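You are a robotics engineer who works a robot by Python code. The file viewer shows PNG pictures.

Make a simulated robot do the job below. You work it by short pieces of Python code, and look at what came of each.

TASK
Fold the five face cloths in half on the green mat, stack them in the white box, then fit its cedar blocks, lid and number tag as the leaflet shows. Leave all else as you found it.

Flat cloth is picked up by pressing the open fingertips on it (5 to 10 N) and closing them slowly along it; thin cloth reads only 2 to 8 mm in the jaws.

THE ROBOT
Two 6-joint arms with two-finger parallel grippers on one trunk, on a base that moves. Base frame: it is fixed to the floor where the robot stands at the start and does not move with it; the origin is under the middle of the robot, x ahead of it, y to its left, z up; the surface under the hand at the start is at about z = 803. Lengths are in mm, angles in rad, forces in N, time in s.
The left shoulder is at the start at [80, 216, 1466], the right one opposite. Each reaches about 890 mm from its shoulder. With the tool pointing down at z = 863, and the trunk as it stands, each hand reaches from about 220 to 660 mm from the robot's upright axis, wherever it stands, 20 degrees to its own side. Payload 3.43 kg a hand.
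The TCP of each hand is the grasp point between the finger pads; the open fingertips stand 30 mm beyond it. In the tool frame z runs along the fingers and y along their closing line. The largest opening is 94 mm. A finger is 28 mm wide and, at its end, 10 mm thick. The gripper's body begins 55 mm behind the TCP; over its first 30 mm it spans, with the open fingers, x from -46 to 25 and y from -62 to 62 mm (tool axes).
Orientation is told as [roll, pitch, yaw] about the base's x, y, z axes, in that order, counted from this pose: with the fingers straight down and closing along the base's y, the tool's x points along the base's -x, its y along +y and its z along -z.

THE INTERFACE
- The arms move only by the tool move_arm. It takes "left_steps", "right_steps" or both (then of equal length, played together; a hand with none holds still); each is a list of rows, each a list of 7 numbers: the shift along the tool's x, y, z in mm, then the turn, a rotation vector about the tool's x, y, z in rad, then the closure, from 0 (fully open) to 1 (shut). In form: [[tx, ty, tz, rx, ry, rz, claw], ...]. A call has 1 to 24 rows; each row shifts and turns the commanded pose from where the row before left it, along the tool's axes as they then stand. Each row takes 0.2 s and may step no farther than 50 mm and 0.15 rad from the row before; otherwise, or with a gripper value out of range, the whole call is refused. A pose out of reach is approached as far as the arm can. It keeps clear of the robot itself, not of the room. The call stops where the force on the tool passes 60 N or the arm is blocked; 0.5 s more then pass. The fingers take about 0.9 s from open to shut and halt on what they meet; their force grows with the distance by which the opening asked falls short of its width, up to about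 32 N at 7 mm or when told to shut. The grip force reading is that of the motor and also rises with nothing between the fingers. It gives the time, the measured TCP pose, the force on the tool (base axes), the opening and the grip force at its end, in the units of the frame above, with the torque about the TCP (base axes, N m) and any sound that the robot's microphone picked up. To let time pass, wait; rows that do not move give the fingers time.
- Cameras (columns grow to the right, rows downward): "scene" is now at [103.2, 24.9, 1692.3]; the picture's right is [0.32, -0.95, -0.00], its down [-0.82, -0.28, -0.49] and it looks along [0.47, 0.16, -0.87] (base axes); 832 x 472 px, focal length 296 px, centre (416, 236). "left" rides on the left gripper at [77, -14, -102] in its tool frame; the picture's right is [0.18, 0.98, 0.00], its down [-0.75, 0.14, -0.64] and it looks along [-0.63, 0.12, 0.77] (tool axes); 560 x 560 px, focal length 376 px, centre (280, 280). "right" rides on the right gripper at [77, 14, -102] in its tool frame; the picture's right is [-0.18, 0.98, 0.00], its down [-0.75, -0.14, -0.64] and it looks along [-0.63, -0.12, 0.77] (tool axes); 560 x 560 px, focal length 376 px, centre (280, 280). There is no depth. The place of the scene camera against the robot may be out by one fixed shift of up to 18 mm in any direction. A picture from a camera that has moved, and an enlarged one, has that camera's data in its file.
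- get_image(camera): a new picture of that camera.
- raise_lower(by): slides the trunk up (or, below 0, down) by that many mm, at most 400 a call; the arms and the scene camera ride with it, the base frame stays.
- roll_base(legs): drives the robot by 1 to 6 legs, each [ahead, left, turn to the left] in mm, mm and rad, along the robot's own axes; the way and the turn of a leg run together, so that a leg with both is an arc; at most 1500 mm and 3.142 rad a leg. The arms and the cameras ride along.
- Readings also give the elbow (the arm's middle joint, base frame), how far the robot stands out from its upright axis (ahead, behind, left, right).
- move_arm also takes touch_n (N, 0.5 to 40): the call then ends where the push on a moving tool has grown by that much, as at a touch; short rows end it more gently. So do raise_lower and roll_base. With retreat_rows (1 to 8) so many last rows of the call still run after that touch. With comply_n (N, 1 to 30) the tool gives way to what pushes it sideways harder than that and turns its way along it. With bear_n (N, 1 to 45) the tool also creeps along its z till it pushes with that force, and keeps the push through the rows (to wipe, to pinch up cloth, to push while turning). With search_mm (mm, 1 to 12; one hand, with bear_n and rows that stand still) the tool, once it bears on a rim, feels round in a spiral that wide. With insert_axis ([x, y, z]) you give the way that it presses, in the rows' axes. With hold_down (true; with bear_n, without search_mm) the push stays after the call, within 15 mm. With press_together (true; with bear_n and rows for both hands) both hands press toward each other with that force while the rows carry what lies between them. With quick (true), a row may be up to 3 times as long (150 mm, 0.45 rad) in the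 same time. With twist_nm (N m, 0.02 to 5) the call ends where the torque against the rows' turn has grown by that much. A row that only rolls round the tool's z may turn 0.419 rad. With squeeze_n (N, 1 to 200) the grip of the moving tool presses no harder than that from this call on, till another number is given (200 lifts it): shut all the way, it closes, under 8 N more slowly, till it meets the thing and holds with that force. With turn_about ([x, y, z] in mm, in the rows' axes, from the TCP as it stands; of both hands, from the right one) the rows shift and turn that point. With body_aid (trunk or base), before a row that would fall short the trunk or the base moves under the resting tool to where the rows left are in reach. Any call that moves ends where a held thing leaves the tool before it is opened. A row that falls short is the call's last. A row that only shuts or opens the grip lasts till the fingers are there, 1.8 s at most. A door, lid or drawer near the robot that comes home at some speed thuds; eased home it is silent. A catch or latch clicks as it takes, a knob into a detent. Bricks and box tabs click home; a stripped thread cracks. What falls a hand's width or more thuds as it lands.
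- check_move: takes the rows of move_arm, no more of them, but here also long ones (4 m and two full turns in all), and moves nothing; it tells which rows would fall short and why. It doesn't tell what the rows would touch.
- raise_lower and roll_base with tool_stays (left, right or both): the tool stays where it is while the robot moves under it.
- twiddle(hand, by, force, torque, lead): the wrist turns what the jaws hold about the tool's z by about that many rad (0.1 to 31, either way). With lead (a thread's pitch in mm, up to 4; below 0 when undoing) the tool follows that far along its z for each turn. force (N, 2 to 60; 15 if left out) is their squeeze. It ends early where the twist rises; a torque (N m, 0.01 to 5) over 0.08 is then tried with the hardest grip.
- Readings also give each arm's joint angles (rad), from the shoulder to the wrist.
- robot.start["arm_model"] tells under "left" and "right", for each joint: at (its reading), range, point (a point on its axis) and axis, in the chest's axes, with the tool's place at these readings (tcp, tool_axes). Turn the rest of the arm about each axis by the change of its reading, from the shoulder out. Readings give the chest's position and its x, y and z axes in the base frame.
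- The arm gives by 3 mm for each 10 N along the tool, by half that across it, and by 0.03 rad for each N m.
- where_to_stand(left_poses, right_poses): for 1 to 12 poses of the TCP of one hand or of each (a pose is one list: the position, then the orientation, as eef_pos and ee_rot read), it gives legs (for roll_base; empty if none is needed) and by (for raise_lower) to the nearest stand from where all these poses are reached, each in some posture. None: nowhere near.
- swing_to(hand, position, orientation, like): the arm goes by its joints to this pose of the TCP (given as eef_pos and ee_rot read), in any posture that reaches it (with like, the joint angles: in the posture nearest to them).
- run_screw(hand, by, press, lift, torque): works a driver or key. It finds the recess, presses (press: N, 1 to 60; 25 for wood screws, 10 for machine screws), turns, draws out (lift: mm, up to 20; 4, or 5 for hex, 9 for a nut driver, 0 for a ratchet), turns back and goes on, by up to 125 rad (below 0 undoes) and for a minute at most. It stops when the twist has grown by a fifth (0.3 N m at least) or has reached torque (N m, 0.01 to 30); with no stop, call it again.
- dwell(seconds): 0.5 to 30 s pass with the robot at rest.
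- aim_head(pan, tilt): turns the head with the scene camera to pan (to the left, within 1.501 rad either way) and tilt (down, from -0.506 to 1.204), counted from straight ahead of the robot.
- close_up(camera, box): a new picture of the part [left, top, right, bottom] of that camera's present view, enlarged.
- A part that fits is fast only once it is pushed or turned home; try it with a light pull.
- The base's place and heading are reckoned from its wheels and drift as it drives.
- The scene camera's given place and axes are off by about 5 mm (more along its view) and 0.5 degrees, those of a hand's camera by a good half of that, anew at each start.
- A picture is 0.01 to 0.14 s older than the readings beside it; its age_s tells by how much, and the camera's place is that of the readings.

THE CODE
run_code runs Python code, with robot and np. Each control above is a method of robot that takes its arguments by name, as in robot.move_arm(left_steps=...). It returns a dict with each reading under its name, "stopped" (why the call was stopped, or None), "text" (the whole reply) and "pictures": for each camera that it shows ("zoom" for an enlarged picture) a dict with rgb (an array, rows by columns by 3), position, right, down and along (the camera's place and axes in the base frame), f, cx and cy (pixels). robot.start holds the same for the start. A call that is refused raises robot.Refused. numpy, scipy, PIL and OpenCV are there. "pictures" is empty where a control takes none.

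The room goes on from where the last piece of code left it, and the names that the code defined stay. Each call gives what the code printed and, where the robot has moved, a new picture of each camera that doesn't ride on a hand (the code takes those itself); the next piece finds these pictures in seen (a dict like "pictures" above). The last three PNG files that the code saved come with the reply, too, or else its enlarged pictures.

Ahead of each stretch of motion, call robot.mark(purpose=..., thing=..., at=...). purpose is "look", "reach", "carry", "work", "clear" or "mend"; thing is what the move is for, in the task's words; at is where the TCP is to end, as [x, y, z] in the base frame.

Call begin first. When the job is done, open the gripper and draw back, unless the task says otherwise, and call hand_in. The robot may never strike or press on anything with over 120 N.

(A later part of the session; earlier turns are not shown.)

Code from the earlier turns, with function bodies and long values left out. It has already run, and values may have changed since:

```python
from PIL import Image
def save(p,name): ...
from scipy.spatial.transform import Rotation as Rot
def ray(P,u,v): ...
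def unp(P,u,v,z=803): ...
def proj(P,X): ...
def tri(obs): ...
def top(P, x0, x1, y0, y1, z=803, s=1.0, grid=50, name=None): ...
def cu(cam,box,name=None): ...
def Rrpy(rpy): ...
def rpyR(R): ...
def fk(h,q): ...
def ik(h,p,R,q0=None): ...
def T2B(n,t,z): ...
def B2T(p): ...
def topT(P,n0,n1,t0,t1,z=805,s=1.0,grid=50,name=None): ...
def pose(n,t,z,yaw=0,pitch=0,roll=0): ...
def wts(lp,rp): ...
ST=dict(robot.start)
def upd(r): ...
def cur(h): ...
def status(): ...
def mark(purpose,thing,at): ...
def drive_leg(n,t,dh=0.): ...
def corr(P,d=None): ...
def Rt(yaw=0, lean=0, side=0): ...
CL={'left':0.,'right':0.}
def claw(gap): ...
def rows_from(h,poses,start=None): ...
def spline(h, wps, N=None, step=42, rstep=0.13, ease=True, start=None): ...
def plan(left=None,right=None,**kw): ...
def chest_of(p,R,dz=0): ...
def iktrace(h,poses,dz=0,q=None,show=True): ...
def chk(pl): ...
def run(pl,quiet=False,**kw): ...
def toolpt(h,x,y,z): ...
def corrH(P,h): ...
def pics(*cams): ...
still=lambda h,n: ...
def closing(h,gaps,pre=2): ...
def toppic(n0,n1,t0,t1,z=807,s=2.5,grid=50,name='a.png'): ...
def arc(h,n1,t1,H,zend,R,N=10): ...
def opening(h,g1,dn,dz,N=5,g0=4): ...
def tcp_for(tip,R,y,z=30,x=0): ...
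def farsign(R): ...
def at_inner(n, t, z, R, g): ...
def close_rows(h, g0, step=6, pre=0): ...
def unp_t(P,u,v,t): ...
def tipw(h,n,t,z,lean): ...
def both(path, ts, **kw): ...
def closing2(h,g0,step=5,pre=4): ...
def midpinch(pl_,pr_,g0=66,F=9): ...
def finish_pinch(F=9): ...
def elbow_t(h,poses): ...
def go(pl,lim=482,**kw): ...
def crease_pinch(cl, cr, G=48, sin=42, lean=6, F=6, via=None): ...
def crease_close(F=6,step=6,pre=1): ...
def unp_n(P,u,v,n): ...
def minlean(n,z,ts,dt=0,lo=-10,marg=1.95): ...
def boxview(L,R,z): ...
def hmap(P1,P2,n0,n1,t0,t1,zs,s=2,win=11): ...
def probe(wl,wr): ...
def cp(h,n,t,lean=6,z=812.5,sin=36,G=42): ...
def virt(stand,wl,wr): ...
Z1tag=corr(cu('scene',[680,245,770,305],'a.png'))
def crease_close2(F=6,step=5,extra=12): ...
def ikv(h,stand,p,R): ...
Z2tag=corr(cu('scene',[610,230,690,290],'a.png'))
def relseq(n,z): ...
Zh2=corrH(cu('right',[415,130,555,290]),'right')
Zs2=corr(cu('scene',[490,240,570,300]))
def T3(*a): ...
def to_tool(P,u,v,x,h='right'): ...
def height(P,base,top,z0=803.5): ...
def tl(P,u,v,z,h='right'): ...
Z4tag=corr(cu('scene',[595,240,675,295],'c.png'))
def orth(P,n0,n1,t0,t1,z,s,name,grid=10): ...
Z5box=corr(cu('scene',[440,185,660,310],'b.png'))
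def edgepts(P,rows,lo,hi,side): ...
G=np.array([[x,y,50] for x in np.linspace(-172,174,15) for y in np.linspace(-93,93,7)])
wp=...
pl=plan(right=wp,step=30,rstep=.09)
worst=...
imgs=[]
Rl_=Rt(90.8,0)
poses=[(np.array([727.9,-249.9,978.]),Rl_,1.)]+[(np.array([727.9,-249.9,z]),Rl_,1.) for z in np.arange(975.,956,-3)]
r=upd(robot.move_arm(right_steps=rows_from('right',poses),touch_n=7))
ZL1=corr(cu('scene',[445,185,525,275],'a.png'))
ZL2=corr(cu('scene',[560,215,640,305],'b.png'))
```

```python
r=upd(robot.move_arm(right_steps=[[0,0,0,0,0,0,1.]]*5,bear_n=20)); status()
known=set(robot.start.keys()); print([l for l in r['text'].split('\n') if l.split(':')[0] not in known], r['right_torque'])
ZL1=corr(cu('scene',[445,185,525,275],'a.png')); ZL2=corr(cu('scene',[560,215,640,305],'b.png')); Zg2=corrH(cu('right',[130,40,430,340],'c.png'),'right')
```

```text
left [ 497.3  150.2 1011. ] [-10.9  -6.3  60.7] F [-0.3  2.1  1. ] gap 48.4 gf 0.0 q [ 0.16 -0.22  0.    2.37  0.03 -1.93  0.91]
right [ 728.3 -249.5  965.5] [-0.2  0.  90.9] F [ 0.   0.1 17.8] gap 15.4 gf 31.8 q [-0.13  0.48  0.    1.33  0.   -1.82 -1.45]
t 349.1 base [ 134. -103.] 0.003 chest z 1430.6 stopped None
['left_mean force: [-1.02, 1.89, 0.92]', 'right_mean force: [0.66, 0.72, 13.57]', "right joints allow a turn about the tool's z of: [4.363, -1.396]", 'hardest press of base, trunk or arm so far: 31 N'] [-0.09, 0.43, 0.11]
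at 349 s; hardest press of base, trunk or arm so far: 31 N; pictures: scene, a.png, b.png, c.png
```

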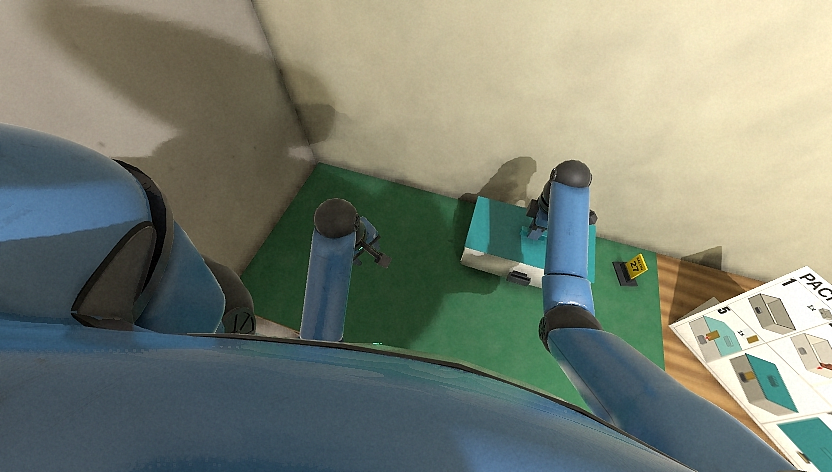

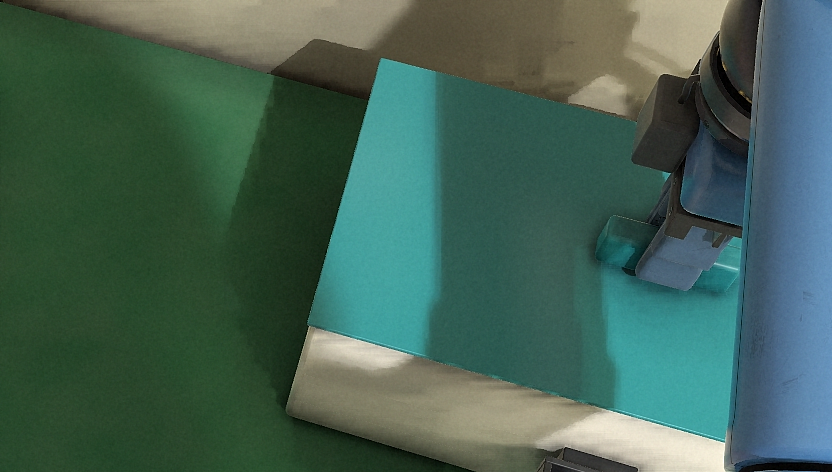

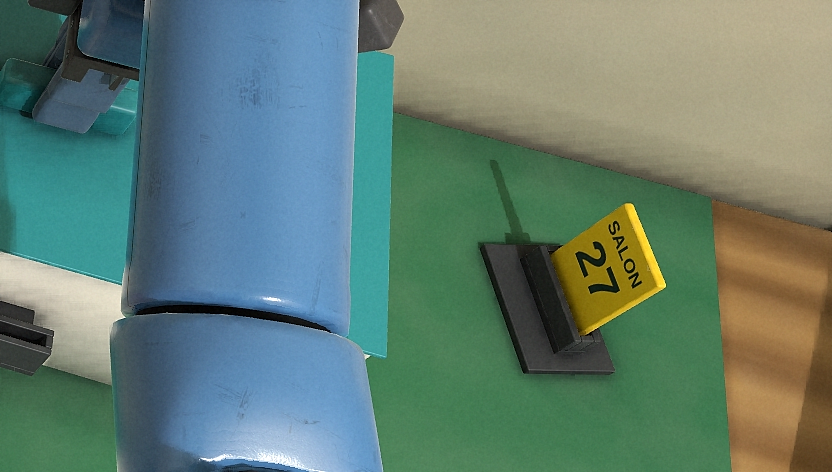

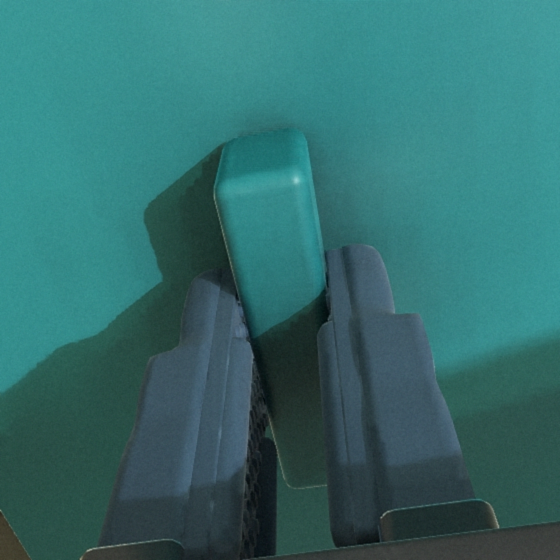

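```python
r=upd(robot.move_arm(right_steps=[[0,0,0,0,0,0,1.]]*6,bear_n=45)); status()
print([l for l in r['text'].split('\n') if l.split(':')[0] not in known], r['right_torque'])
ZL1b=corr(cu('scene',[445,185,525,275],'a.png')); Zg3=corrH(cu('right',[130,40,430,340],'c.png'),'right')
```

```text
left [ 494.5  150.4 1011.9] [-11.   -6.4  60.7] F [-1.1  1.   1.2] gap 48.4 gf 0.1 q [ 0.16 -0.22  0.    2.37  0.03 -1.93  0.91]
right [ 728.1 -249.4  965.3] [-0.7  0.2 90.8] F [-2.7 -2.2 42.2] gap 15.6 gf 32.0 q [-0.14  0.49  0.    1.32 -0.   -1.8  -1.45]
t 350.5 base [ 134. -103.] 0.003 chest z 1430.6 stopped None
['left_mean force: [-1.37, 0.81, 1.16]', 'right_mean force: [-0.96, -2.14, 37.0]', "right joints allow a turn about the tool's z of: [4.363, -1.396]", 'hardest press of base, trunk or arm so far: 31 N'] [-0.26, 0.5, 0.1]
at 351 s; hardest press of base, trunk or arm so far: 31 N; pictures: scene, a.png, c.png
```

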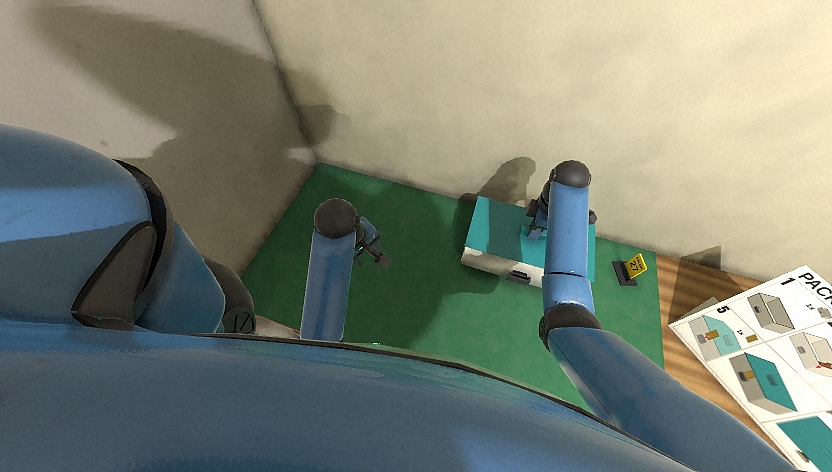

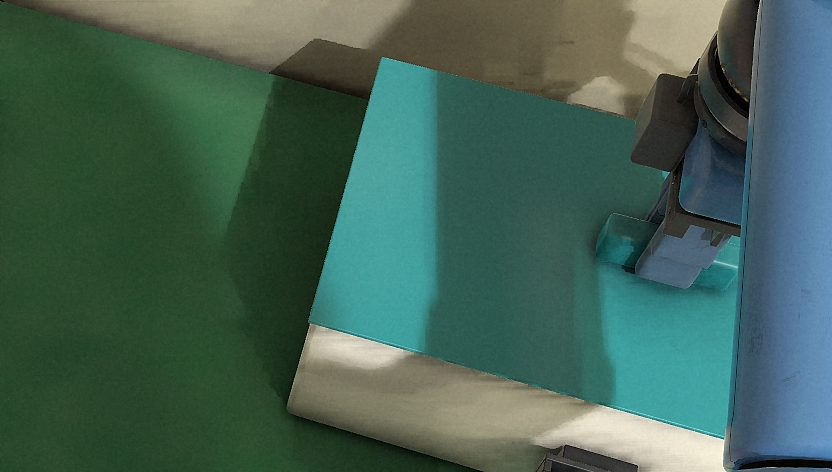

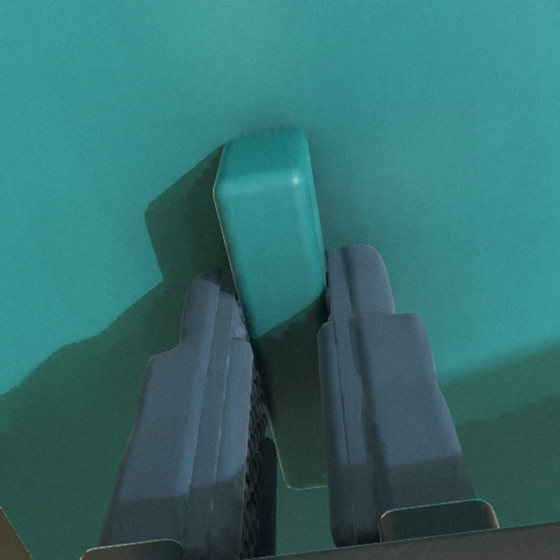

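```python
r=robot.get_image(camera='right'); print([k for k in r.keys()]); print(r['text'][:600])
for nm,a,b,c in[('top far',(495,97),(441,125),(464,120)),('top near',(577,235),(503,254),(526,255))]:
    print(nm,T3((Z1tag,*a),(Z4tag,*c)),T3((Z1tag,*a),(Z2tag,*b)))
# base plate of the stand on the mat
for z in(804,808): print(z,[B2T(unp(Z4tag,u,v,z))[:2].round(1) for u,v in[(228,186),(300,396),(441,395)]],[B2T(unp(Z1tag,u,v,z))[:2].round(1) for u,v in[(190,161),(289,369),(433,366)]])
for z in(890,900,910): print(z,[B2T(unp(Z4tag,u,v,z))[:2].round(1) for u,v in[(464,120),(522,258)]],[B2T(unp(Z1tag,u,v,z))[:2].round(1) for u,v in[(495,97),(573,238)]])
for z in(830,840): print(z,[B2T(unp(Z4tag,u,v,z))[:2].round(1) for u,v in[(341,202),(390,335)]],[B2T(unp(Z1tag,u,v,z))[:2].round(1) for u,v in[(321,178),(391,310)]])
```

```text
['stopped', 'text', 'taken', 'pictures']
taken
top far (array([ 781.7, -553.1,  901.8]), np.float64(0.4)) (array([ 781.6, -553.1,  901.9]), np.float64(0.5))
top near (array([ 738.4, -572.2,  898.8]), np.float64(2.3)) (array([ 737.2, -570.9,  900.3]), np.float64(2.2))
804 [array([ 797.5, -533.3]), array([ 720.9, -558.1]), array([ 737.3, -604.7])] [array([ 797.2, -536.1]), array([ 720.2, -559.7]), array([ 738.1, -608.3])]
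808 [array([ 794.8, -531.1]), array([ 718.6, -555.8]), array([ 734.9, -602.2])] [array([ 794.2, -532.7]), array([ 717.6, -556.3]), array([ 735.3, -604.6])]
890 [array([ 790.5, -560.7]), array([ 743.6, -576.8])] [array([ 791.4, -564.6]), array([ 742.7, -579.4])]
900 [array([ 783.1, -554.3]), array([ 736.9, -570.2])] [array([ 783. , -554.8]), array([ 735. , -569.5])]
910 [array([ 775.7, -547.9]), array([ 730.1, -563.6])] [array([ 774.6, -545.1]), array([ 727.3, -559.5])]
830 [array([ 786.5, -557. ]), array([ 739. , -572.4])] [array([ 785.5, -558.1]), array([ 738.2, -573.9])]
840 [array([ 779.7, -551.1]), array([ 732.8, -566.4])] [array([ 777.9, -549.2]), array([ 731.2, -564.8])]
at 351 s; hardest press of base, trunk or arm so far: 31 N; pictures: none, as the robot has not moved
```

```python
r=upd(robot.dwell(seconds=0.5)); status()
save(Zh2,'a.png'); save(Zs2,'b.png')
```

```text
left [ 494.5  150.4 1012.2] [-11.   -6.4  60.7] F [-1.1  1.   1.3] gap 48.4 gf 0.1 q [ 0.16 -0.22  0.    2.37  0.03 -1.93  0.91]
right [ 728.1 -249.3  965.3] [-0.7  0.2 90.8] F [-2.9 -2.2 41.8] gap 15.4 gf 32.0 q [-0.14  0.49  0.    1.32 -0.   -1.8  -1.45]
t 351.0 base [ 134. -103.] 0.003 chest z 1430.5 stopped None
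at 351 s; hardest press of base, trunk or arm so far: 31 N; pictures: scene, a.png, b.png
```

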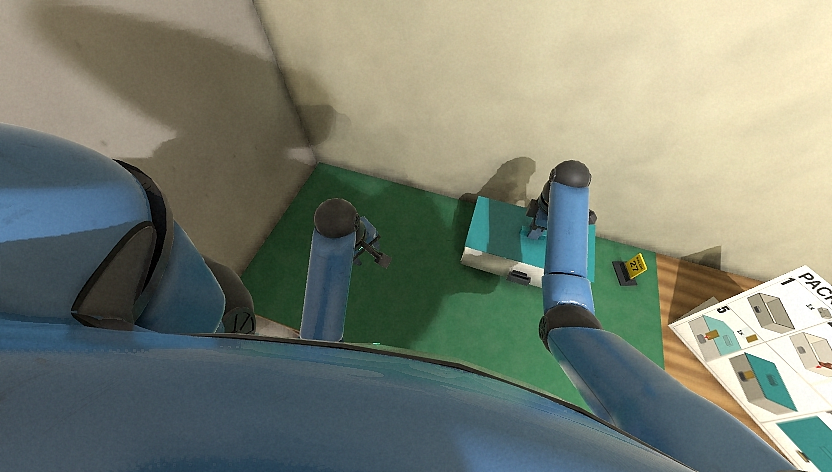

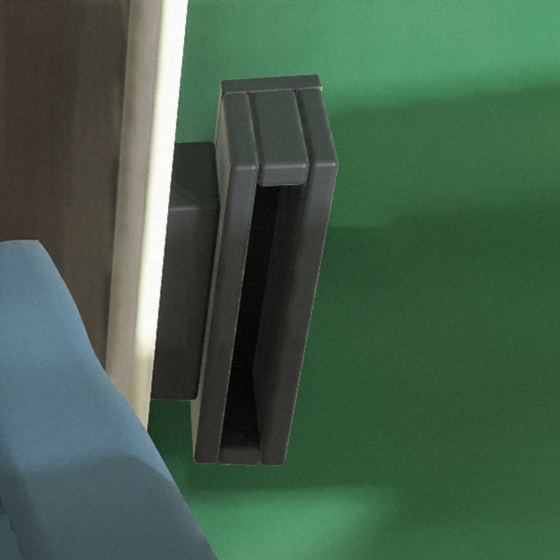

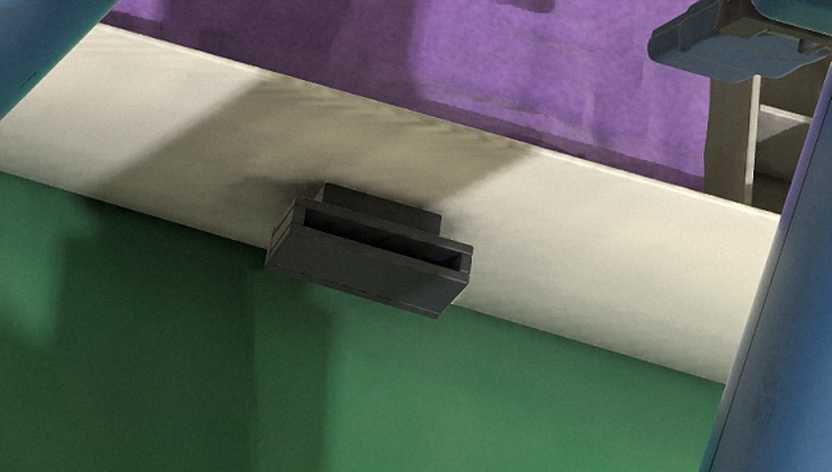

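```python
for z in(862,866,870):
    print(z,[B2T(unp(Zh2,u,v,z))[:2].round(1).tolist() for u,v in[(256,184),(305,185),(221,446),(261,447),(230,166),(338,163),(195,463),(286,464)]])
    print('  scene',[B2T(unp(Zs2,u,v,z))[:2].round(1).tolist() for u,v in[(462,252),(459,271),(307,209),(303,225)]])
print(height(Zh2,(222,89),(230,166),835),height(Zh2,(222,80),(230,166),835))
def Rtag(yaw,l=7): return Rot.from_euler('z',yaw,degrees=True).as_matrix()@Rt(0,l)
Rk=Rtag(19); tip=np.array([764,-563.5,883.]); gk=tcp_for(tip,Rk,0); print(gk)
q,e=ik('right',*chest_of(gk,Rk),np.array(ST['right_joint angles'])); print(q.round(2),e)
for dz in(30,40,50):
    Rh=Rtag(90.5); q,e=ik('right',*chest_of(tcp_for((619,-249,955),Rh,0),Rh,dz),np.array(ST['right_joint angles'])); print(dz,q.round(2),e)
```

```text
862 [[619.8, -275.0], [612.5, -274.6], [619.0, -219.8], [612.1, -219.8], [624.1, -278.5], [608.2, -278.3], [623.2, -215.4], [607.3, -215.9]]
  scene [[625.7, -279.0], [618.4, -278.9], [624.6, -226.3], [618.1, -226.0]]
866 [[620.3, -277.1], [613.1, -276.7], [619.6, -222.9], [612.8, -222.9], [624.5, -280.5], [609.0, -280.3], [623.6, -218.6], [608.0, -219.0]]
  scene [[623.6, -277.8], [616.3, -277.8], [622.4, -225.5], [616.0, -225.2]]
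870 [[620.8, -279.3], [613.8, -278.8], [620.1, -226.0], [613.4, -226.0], [625.0, -282.6], [609.7, -282.4], [624.1, -221.8], [608.8, -222.2]]
  scene [[621.4, -276.7], [614.2, -276.7], [620.3, -224.6], [613.9, -224.3]]
(array([ 624. , -279.8,  835. ]), array([ 624.3, -279.7,  864.4])) (array([ 624.2, -281.5,  835. ]), array([ 624.7, -281.4,  867.6]))
[ 760.54 -564.69  912.78]
[ 0.45  0.75  0.    0.68  0.09 -1.36 -0.8 ] 2.123866525238689e-13
30 [-0.1   0.18  0.    1.75  0.13 -1.92 -1.43] 7.648430734197213e-12
40 [-0.1   0.17  0.    1.72  0.13 -1.89 -1.44] 1.8699841585483553e-13
50 [-0.1   0.17  0.    1.7   0.13 -1.86 -1.44] 2.526299339802838e-13
at 351 s; hardest press of base, trunk or arm so far: 31 N; pictures: none, as the robot has not moved
```

```python
mark('clear','lid',(728,-249.5,1000))
r=upd(robot.move_arm(right_steps=[[0,0,-7,0,0,0,1.],[0,0,-7,0,0,0,1.],[0,0,0,0,0,0,claw(30)]])); CL['right']=claw(30); status()
mark('reach','number tag',gk)
hov=tcp_for((764,-563.5,913),Rk,0)
pl=plan(right=[((728,-251,990),Rt(90.8,0),claw(30)),((732,-290,1002),Rtag(84,1),claw(30)),((748,-470,992),Rtag(40,5),claw(30)),((758,-555,962),Rtag(21,7),claw(30)),(hov,Rk,claw(30))],step=40,rstep=.12)
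print(len(pl['right'])); go(pl); status()
R=pics('right')[0]; ZrT=corrH(cu('right',[150,40,410,300],'a.png'),'right'); Z8=corr(cu('scene',[440,175,660,310],'b.png'))
```

```text
left [ 499.2  150.1 1011.5] [-10.8  -6.3  60.7] F [-1.5  0.5 -1.4] gap 48.4 gf 0.0 q [ 0.16 -0.22  0.    2.37  0.03 -1.94  0.91]
right [ 727.8 -249.4  956.5] [ 0.2  0.4 91.2] F [ 1.4  0.8 -0.8] gap 29.7 gf 0.2 q [-0.14  0.48  0.    1.32 -0.01 -1.8  -1.46]
t 352.2 base [ 134.2 -103. ] 0.003 chest z 1430.3 stopped None
13
left [ 499.   150.1 1010.8] [-10.8  -6.3  60.7] F [-0.7 -0.1  0.4] gap 48.4 gf 0.1 q [ 0.16 -0.22  0.    2.37  0.03 -1.93  0.91]
right [ 759.  -565.6  942. ] [ 0.1 -7.3 18.8] F [ 1.6  1.8 -0.8] gap 29.7 gf 0.1 q [ 0.46  0.69  0.    0.9   0.09 -1.5  -0.79]
t 355.3 base [ 134. -103.] 0.003 chest z 1430.5 stopped None
at 355 s; hardest press of base, trunk or arm so far: 31 N; pictures: scene, right.png, a.png, b.png
```

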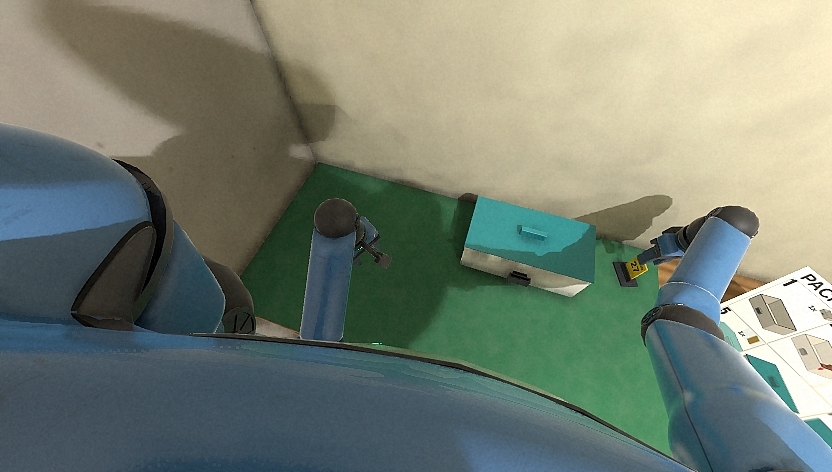

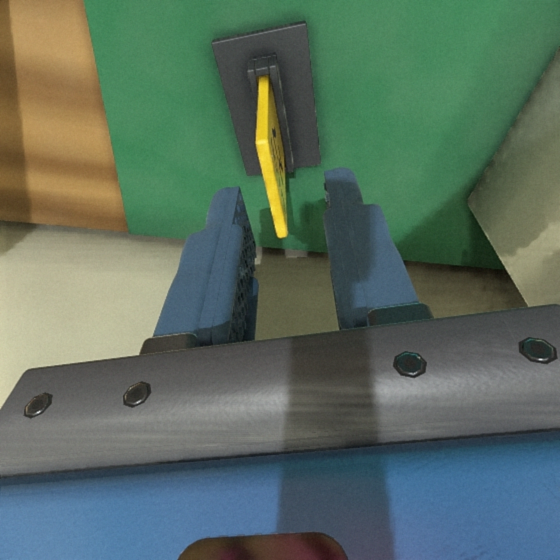

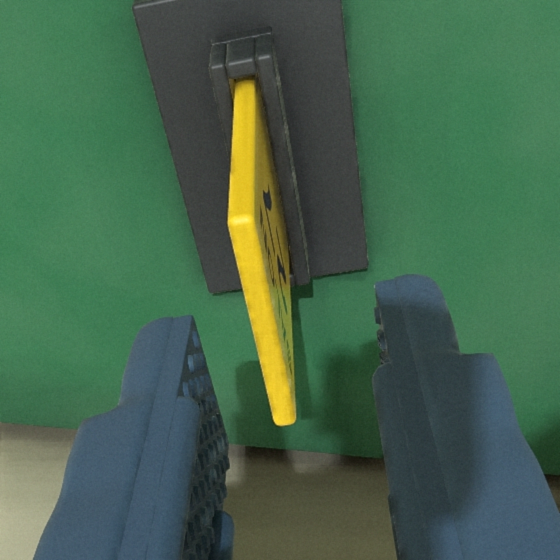

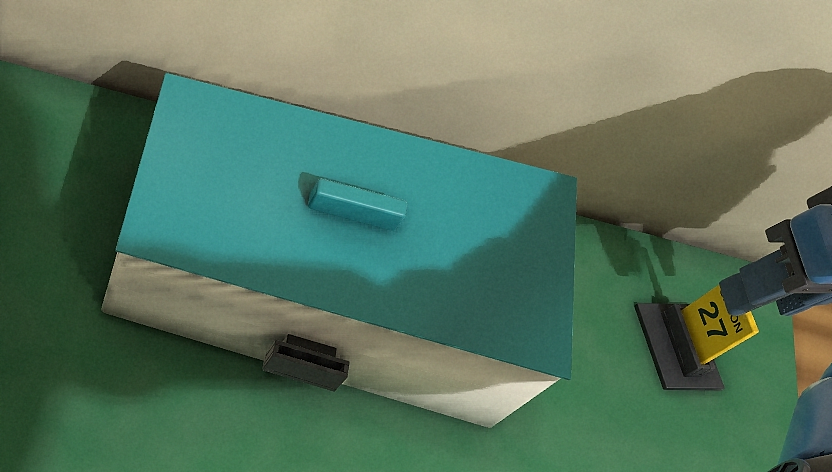

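```python
print([l for l in r['text'].split('\n') if l.split(':')[0] not in known])
ZL1c=corr(cu('scene',[445,185,525,275])); ZC1=corr(cu('scene',[448,235,508,275],'a.png')); ZC2=corr(cu('scene',[550,265,610,305],'b.png'))
imgs=[]
for (n0,t0) in[(815,-79),(815,-419),(637,-81),(638,-420)]:
    a=topT(Z5box,n0-15,n0+15,t0-15,t0+15,z=924,s=7,grid=5); b=topT(ZL1c if t0>-200 else Z8,n0-15,n0+15,t0-15,t0+15,z=928,s=7,grid=5); c=topT(ZL1 if t0>-200 else ZL2,n0-15,n0+15,t0-15,t0+15,z=928,s=7,grid=5)
    imgs.append(np.vstack([a,b,c]))
Image.fromarray(np.hstack(imgs)).save('c.png')
for z in(894,898,902):
    print(z,[tl(ZrT,u,v,z) for u,v in[(240,219),(285,425)]])
print(height(ZrT,(245,80),(240,219),833))
```

```text
["right joints allow a turn about the tool's z of: [4.363, -1.396]", 'hardest press of base, trunk or arm so far: 31 N']
894 [(array([26.2, -5.1, 45. ]), array([ 741.4, -576.9])), (array([-22.9,  -5.9,  51.3]), array([ 788.6, -561.7]))]
898 [(array([27.7, -4.7, 40.8]), array([ 739.4, -577.1])), (array([-20.1,  -5.4,  46.9]), array([ 785.2, -562.3]))]
902 [(array([29.1, -4.2, 36.6]), array([ 737.4, -577.2])), (array([-17.2,  -4.9,  42.5]), array([ 781.8, -562.9]))]
(array([ 738.8, -576.5,  833. ]), array([ 738.8, -577.1,  899.1]))
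at 355 s; hardest press of base, trunk or arm so far: 31 N; pictures: a.png, b.png, c.png
```

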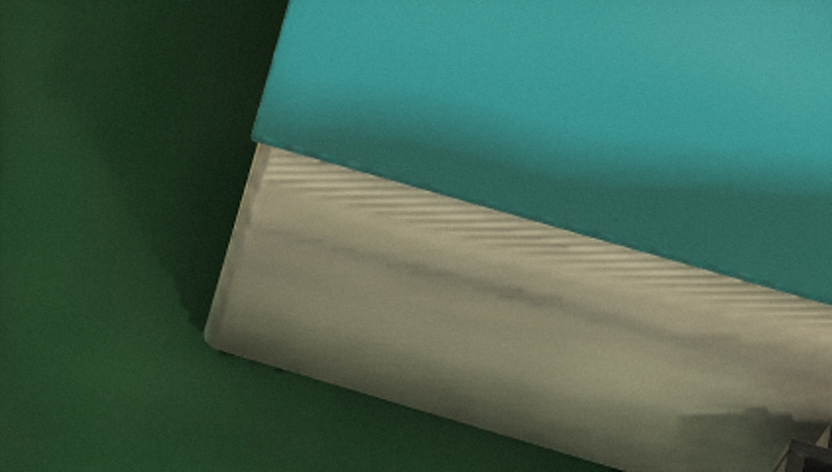

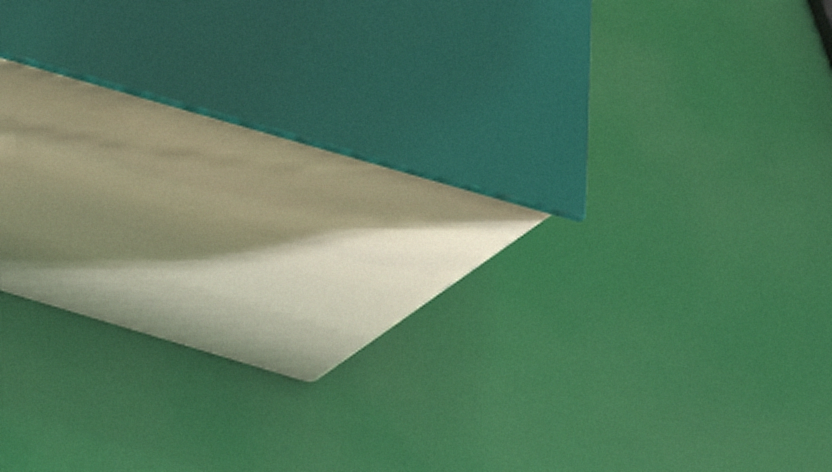

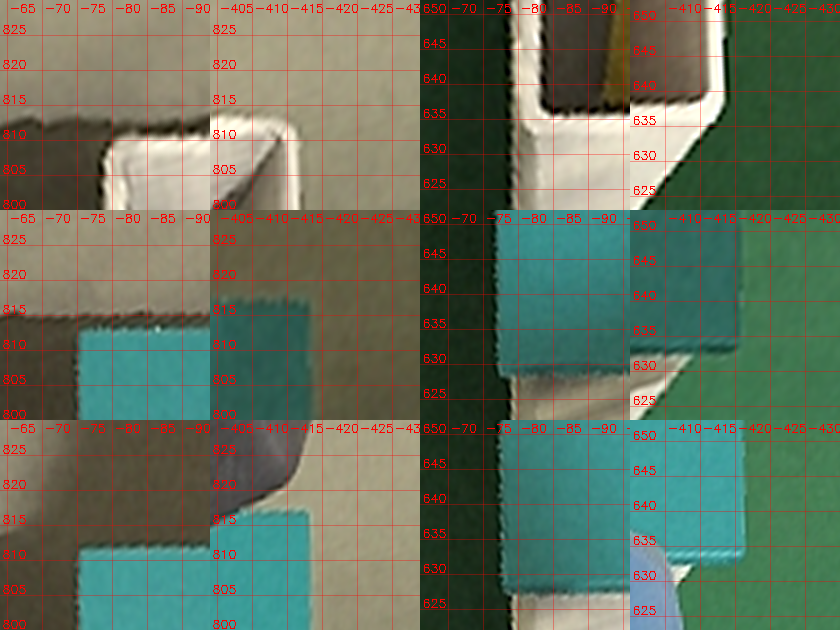

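```python
Rk=Rtag(18.3); gk=tcp_for((768.5,-568.8,878),Rk,0)
pl=plan(right=[(tcp_for((768,-569,898),Rk,0),Rk,claw(28)),(gk,Rk,claw(22))],step=14)
pl['right']+=[(gk,Rk,1.)]
go(pl); status()
R=pics('right')[0]; ZgT=corrH(cu('right',[150,40,410,300],'a.png'),'right'); Z9=corr(cu('scene',[595,235,685,295],'b.png'))
```

```text
left [ 499.2  149.8 1010.8] [-10.8  -6.3  60.7] F [-0.8 -0.2  0.4] gap 48.4 gf 0.0 q [ 0.16 -0.22  0.    2.37  0.03 -1.93  0.91]
right [ 765.7 -569.8  907.2] [-0.2 -7.2 18.3] F [ 0.7  0.5 -0.3] gap 4.0 gf 32.5 q [ 0.46  0.76  0.    0.67  0.09 -1.34 -0.79]
t 356.9 base [ 134. -103.] 0.003 chest z 1430.5 stopped None
at 357 s; hardest press of base, trunk or arm so far: 31 N; pictures: scene, right.png, a.png, b.png
```

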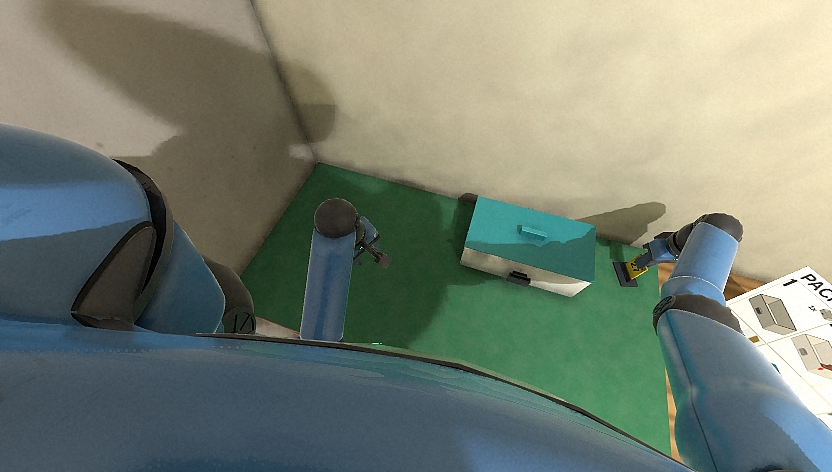

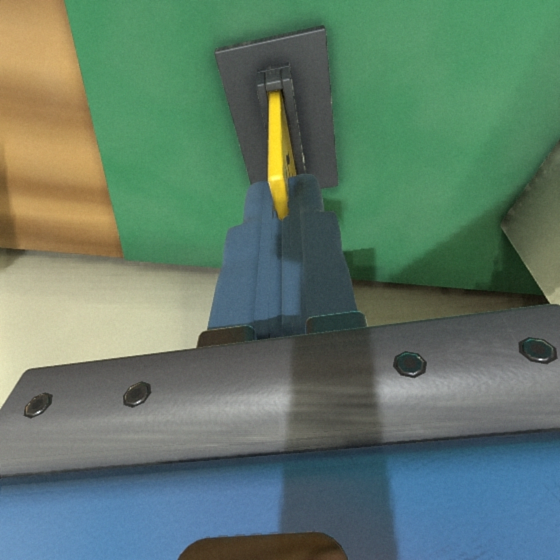

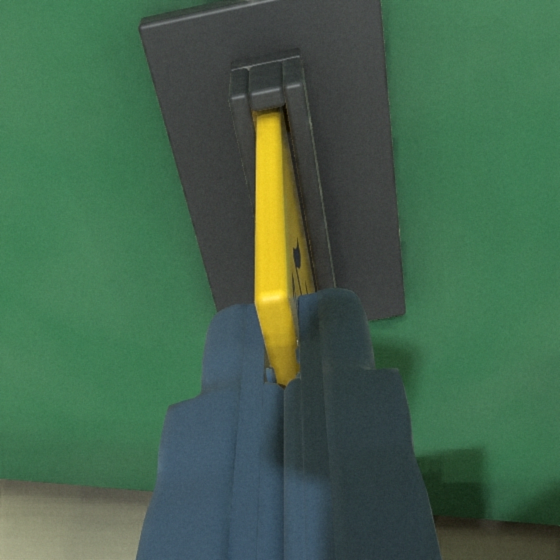

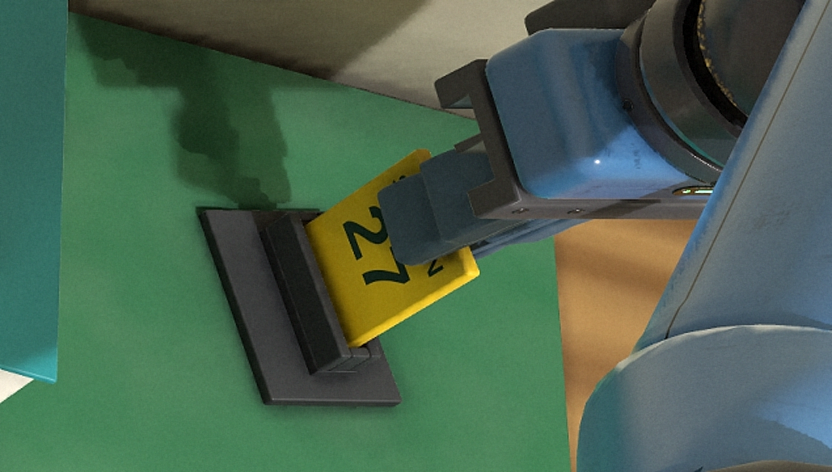

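```python
p_pick,R_pick=cur('right')
print('top near corner',T3((ZrT,240,219),(ZgT,272,298)),'slot',T3((ZrT,245,80),(ZgT,268,112)))
mark('carry','number tag',(618,-252,945))
r=upd(robot.raise_lower(by=42)); status()
R=pics('right')[0]; ZhT=corrH(cu('right',[150,40,410,300],'a.png'),'right'); Z10=corr(cu('scene',[585,225,675,290],'b.png'))
```

```text
top near corner (array([ 739.7, -577. ,  897.3]), np.float64(0.4)) slot (array([ 743.2, -576.3,  820.4]), np.float64(0.6))
left [ 499.5  149.7 1052.7] [-10.7  -6.3  60.7] F [-1.4  1.2  0.4] gap 48.4 gf 0.1 q [ 0.16 -0.22  0.    2.37  0.03 -1.93  0.91]
right [ 765.7 -569.4  949. ] [-0.1 -7.  18.3] F [ 1.5  0.4 -1. ] gap 3.7 gf 32.0 q [ 0.46  0.76  0.    0.66  0.09 -1.34 -0.79]
t 358.1 base [ 134. -103.] 0.003 chest z 1472.6 stopped None
at 358 s; hardest press of base, trunk or arm so far: 31 N; pictures: scene, right.png, a.png, b.png
```

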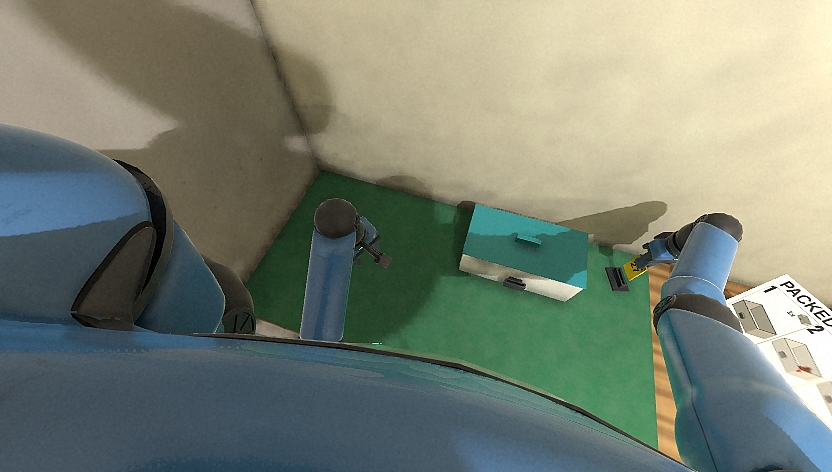

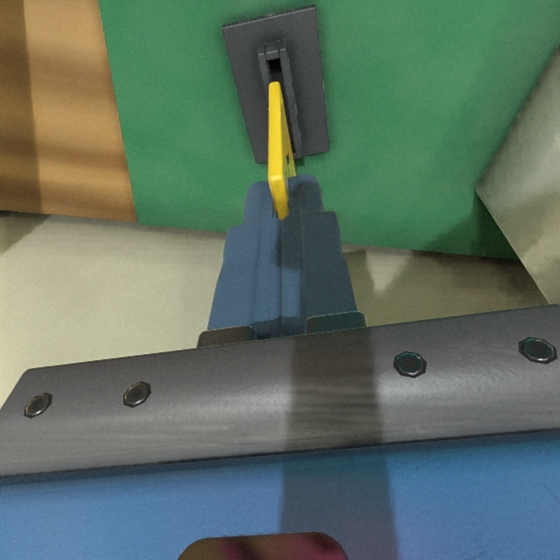

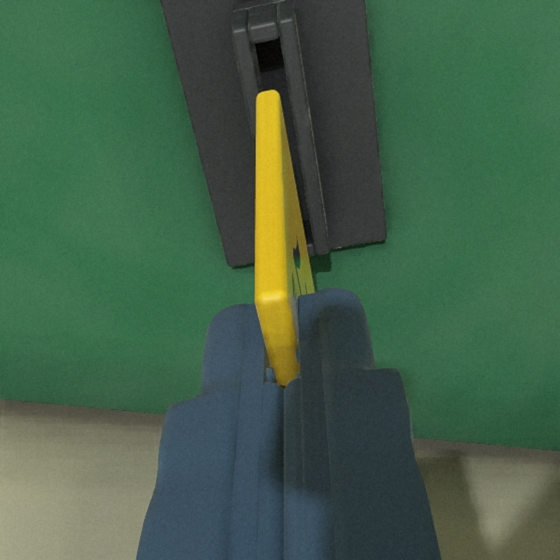

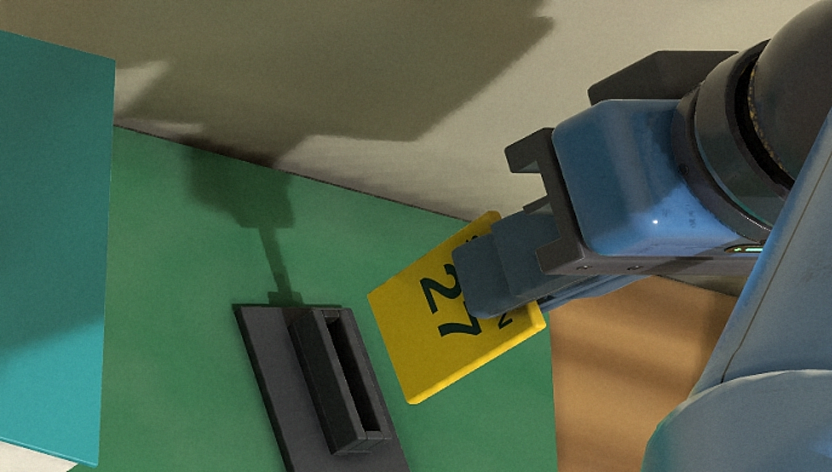

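```python
p,Rr=cur('right')
topc=np.array([739.7,-577.0,897.3])-p_pick+p
o,d=ray(ZhT,268,91); o=B2T(o); d=B2T(d); s=np.dot(topc[:2]-o[:2],d[:2])/np.dot(d[:2],d[:2]); botc=o+s*d; print('top',topc.round(1),'bottom',botc.round(1))
# scene view: intersect with the tag's plane (tool y = 0)
def onplane(P,u,v,y=0):
    o,d=ray(P,u,v); o=Rr.T@(B2T(o)-p); d=Rr.T@B2T(d); s=(y-o[1])/d[1]; X=o+s*d; return X.round(1),(p+Rr@X).round(1)
for nm,u,v in[('bot far',366,296),('bot near',412,405),('top far',495,210),('top near',541,328)]: print(nm,*onplane(Z10,u,v,2))
print('hand: top',(Rr.T@(topc-p)).round(1),'bot',(Rr.T@(botc-p)).round(1))
```

```text
top [ 739.8 -576.6  939.1] bottom [ 739.7 -576.2  860. ]
bot far [-13.6   2.   99.8] [ 789.5 -559.6  851.6]
bot near [36.   2.  90.4] [ 741.6 -575.4  854.9]
top far [-23.5   2.   17.2] [ 789.3 -559.5  934.8]
top near [25.7  2.  12.1] [ 742.3 -575.1  933.9]
hand: top [27.9  1.3  6.5] bot [37.5  1.9 85.1]
at 358 s; hardest press of base, trunk or arm so far: 31 N; pictures: none, as the robot has not moved
```

```python
Rh=Rtag(90.5)
pl=plan(right=[((735,-563,964),Rtag(22),1.),((640,-518,976),Rtag(52),1.),((598,-420,978),Rtag(80),1.),((606,-305,976),Rtag(90),1.),((618.5,-252,970),Rh,1.)],step=36,rstep=.11)
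for p_,R_,c in pl['right']:
    X=p_+np.array([[37,0,90],[-14,0,98],[27,0,10],[-23,0,16]])@R_.T
    d=np.min([np.hypot(max(633-x[0],0),max(-426-x[1],0)) for x in X]); print(p_.round(),round(d),end=' | ')
go(pl); status()
R=pics('right')[0]; ZiT=corrH(cu('right',[190,30,370,210],'a.png'),'right'); Z11=corr(cu('scene',[480,240,560,305],'b.png'))
```

```text
[ 746. -566.  960.] 131 | [ 720. -558.  967.] 121 | [ 696. -551.  971.] 111 | [ 676. -542.  973.] 100 | [ 658. -532.  975.] 88 | [ 643. -521.  976.] 75 | [ 630. -506.  977.] 58 | [ 617. -487.  977.] 38 | [ 606. -464.  978.] 22 | [ 600. -439.  978.] 27 | [ 598. -412.  978.] 31 | [ 600. -378.  978.] 31 | [ 602. -340.  977.] 29 | [ 606. -304.  976.] 27 | [ 614. -269.  972.] 19 | [ 618. -252.  970.] 14 | left [ 499.2  149.8 1052.9] [-10.8  -6.3  60.7] F [0.6 0.2 1.4] gap 48.4 gf 0.0 q [ 0.16 -0.22  0.    2.37  0.03 -1.93  0.91]
right [ 617.8 -251.6  971.2] [-0.1 -7.  90.3] F [0.8 0.6 0.4] gap 3.7 gf 32.4 q [-0.11  0.15  0.    1.71  0.13 -1.84 -1.44]
t 361.8 base [ 134. -103.] 0.003 chest z 1472.7 stopped None
at 362 s; hardest press of base, trunk or arm so far: 31 N; pictures: scene, right.png, a.png, b.png
```

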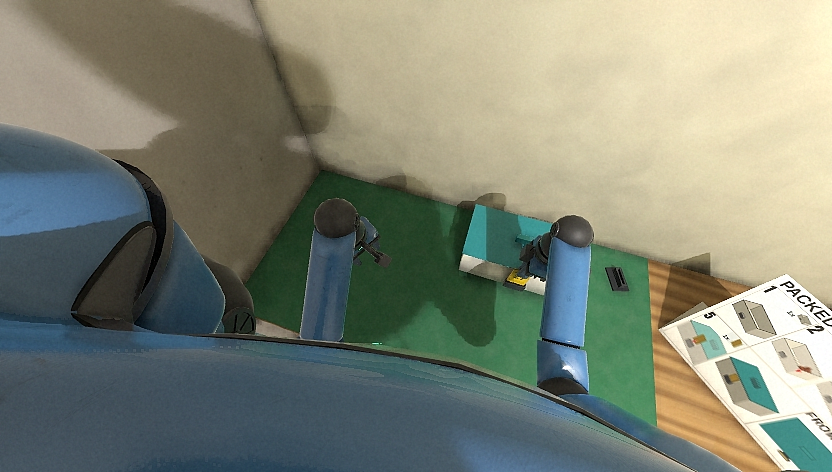

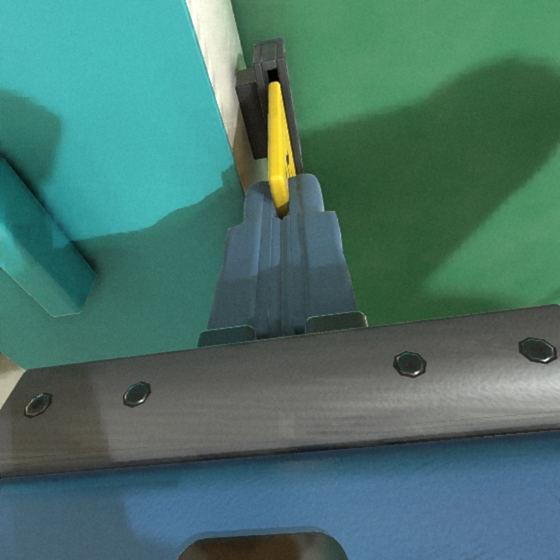

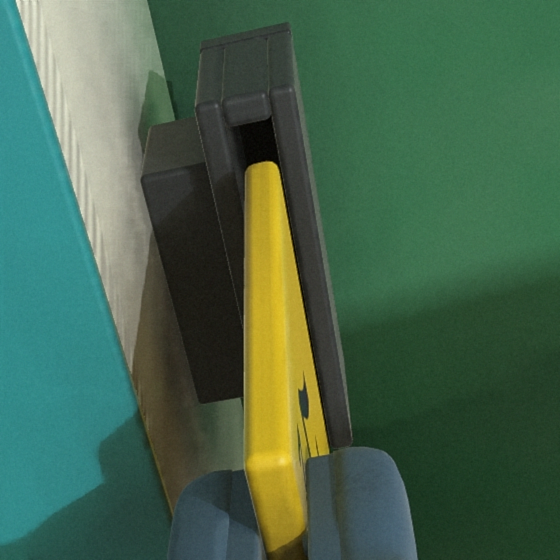

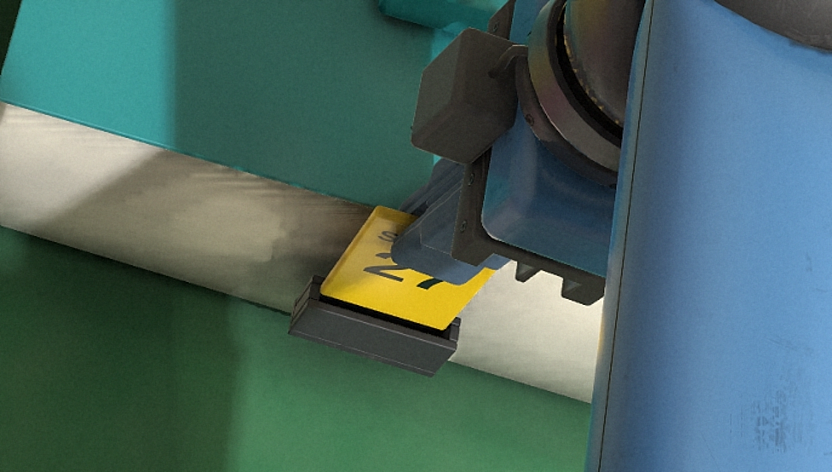

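```python
p,Rr=cur('right')
Z12=corr(cu('scene',[500,268,540,298],'a.png'))
print('slot right end (hand)',[B2T(unp(ZiT,u,v,869.5)).round(1) for u,v in[(230,124),(272,118)]],'outer',[B2T(unp(ZiT,u,v,869.5)).round(1) for u,v in[(195,105),(296,88),(352,444)]])
for z in(877,882): print('tag bottom right corner (hand)',z,[B2T(unp(ZiT,u,v,z)).round(1) for u,v in[(246,165),(279,162)]])
print('model',(p+Rr@np.array([37.5,1.9,85.1])).round(1))
for nm,u,v in[('bot left',319,294),('bot right',445,331)]: print(nm,*onplane(Z11,u,v,2+2.8))
```

```text
slot right end (hand) [array([ 621.5, -280.4,  869.5]), array([ 615.1, -280.1,  869.5])] outer [array([ 626.1, -283.9,  869.5]), array([ 610.9, -283.4,  869.5]), array([ 610.7, -223.1,  869.5])]
tag bottom right corner (hand) 877 [array([ 619.8, -276.9,  877. ]), array([ 614.9, -276.4,  877. ])]
tag bottom right corner (hand) 882 [array([ 619.4, -278.6,  882. ]), array([ 614.6, -278.1,  882. ])]
model [ 616.2 -278.5  882.2]
bot left [-16.6   4.8  97.5] [ 613.  -223.3  876.4]
bot right [33.1  4.8 90.4] [ 613.3 -273.4  877.4]
at 362 s; hardest press of base, trunk or arm so far: 31 N; pictures: a.png
```

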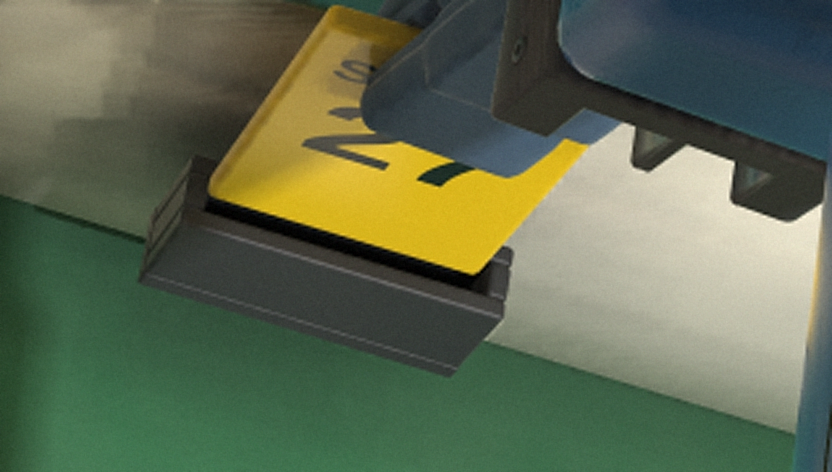

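```python
print([B2T(unp(Z12,u,v,870)).round(1) for u,v in[(174,224),(503,314)]],[onplane(Z12,u,v,4.8)[1] for u,v in[(205,198),(479,278)]])
mark('work','number tag',(619,-253.3,930))
Rh=Rtag(90.5); x0=np.array([619.0,-253.3,0])
poses=[(x0+[0,0,z],Rh,1.) for z in np.arange(968.,922,-4)]
r=upd(robot.move_arm(right_steps=rows_from('right',poses),touch_n=6)); status(); print([l for l in r['text'].split('\n') if l.split(':')[0] not in known])
R=pics('right')[0]; ZiT2=corrH(cu('right',[190,50,370,230],'a.png'),'right'); Z13=corr(cu('scene',[490,255,550,300],'b.png'))
```

```text
[array([ 608.7, -219.9,  870. ]), array([ 610.9, -280.6,  870. ])] [array([ 613. , -223.4,  875.6]), array([ 613.3, -273.7,  876.8])]
left [ 499.3  149.9 1052.8] [-10.8  -6.3  60.7] F [-0.9  1.7 -0.8] gap 48.4 gf 0.1 q [ 0.16 -0.22  0.    2.37  0.03 -1.93  0.91]
right [ 619.9 -253.3  939.2] [ 0.  -7.1 90.8] F [0.9 0.  1.2] gap 3.7 gf 31.7 q [-0.1   0.14  0.    1.62  0.13 -1.75 -1.46]
t 364.4 base [ 134.1 -103. ] 0.003 chest z 1472.6 stopped stopped in row 11 (right hand): the force on the tool changed by as much as was asked; the commanded pose now lies on the row's line, as far along as the tool got
["right joints allow a turn about the tool's z of: [4.363, -1.396]", 'hardest press of base, trunk or arm so far: 31 N', "stopped in row 11 (right hand): the force on the tool changed by as much as was asked; the commanded pose now lies on the row's line, as far along as the tool got"]
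at 364 s; hardest press of base, trunk or arm so far: 31 N; pictures: scene, right.png, a.png, b.png
```

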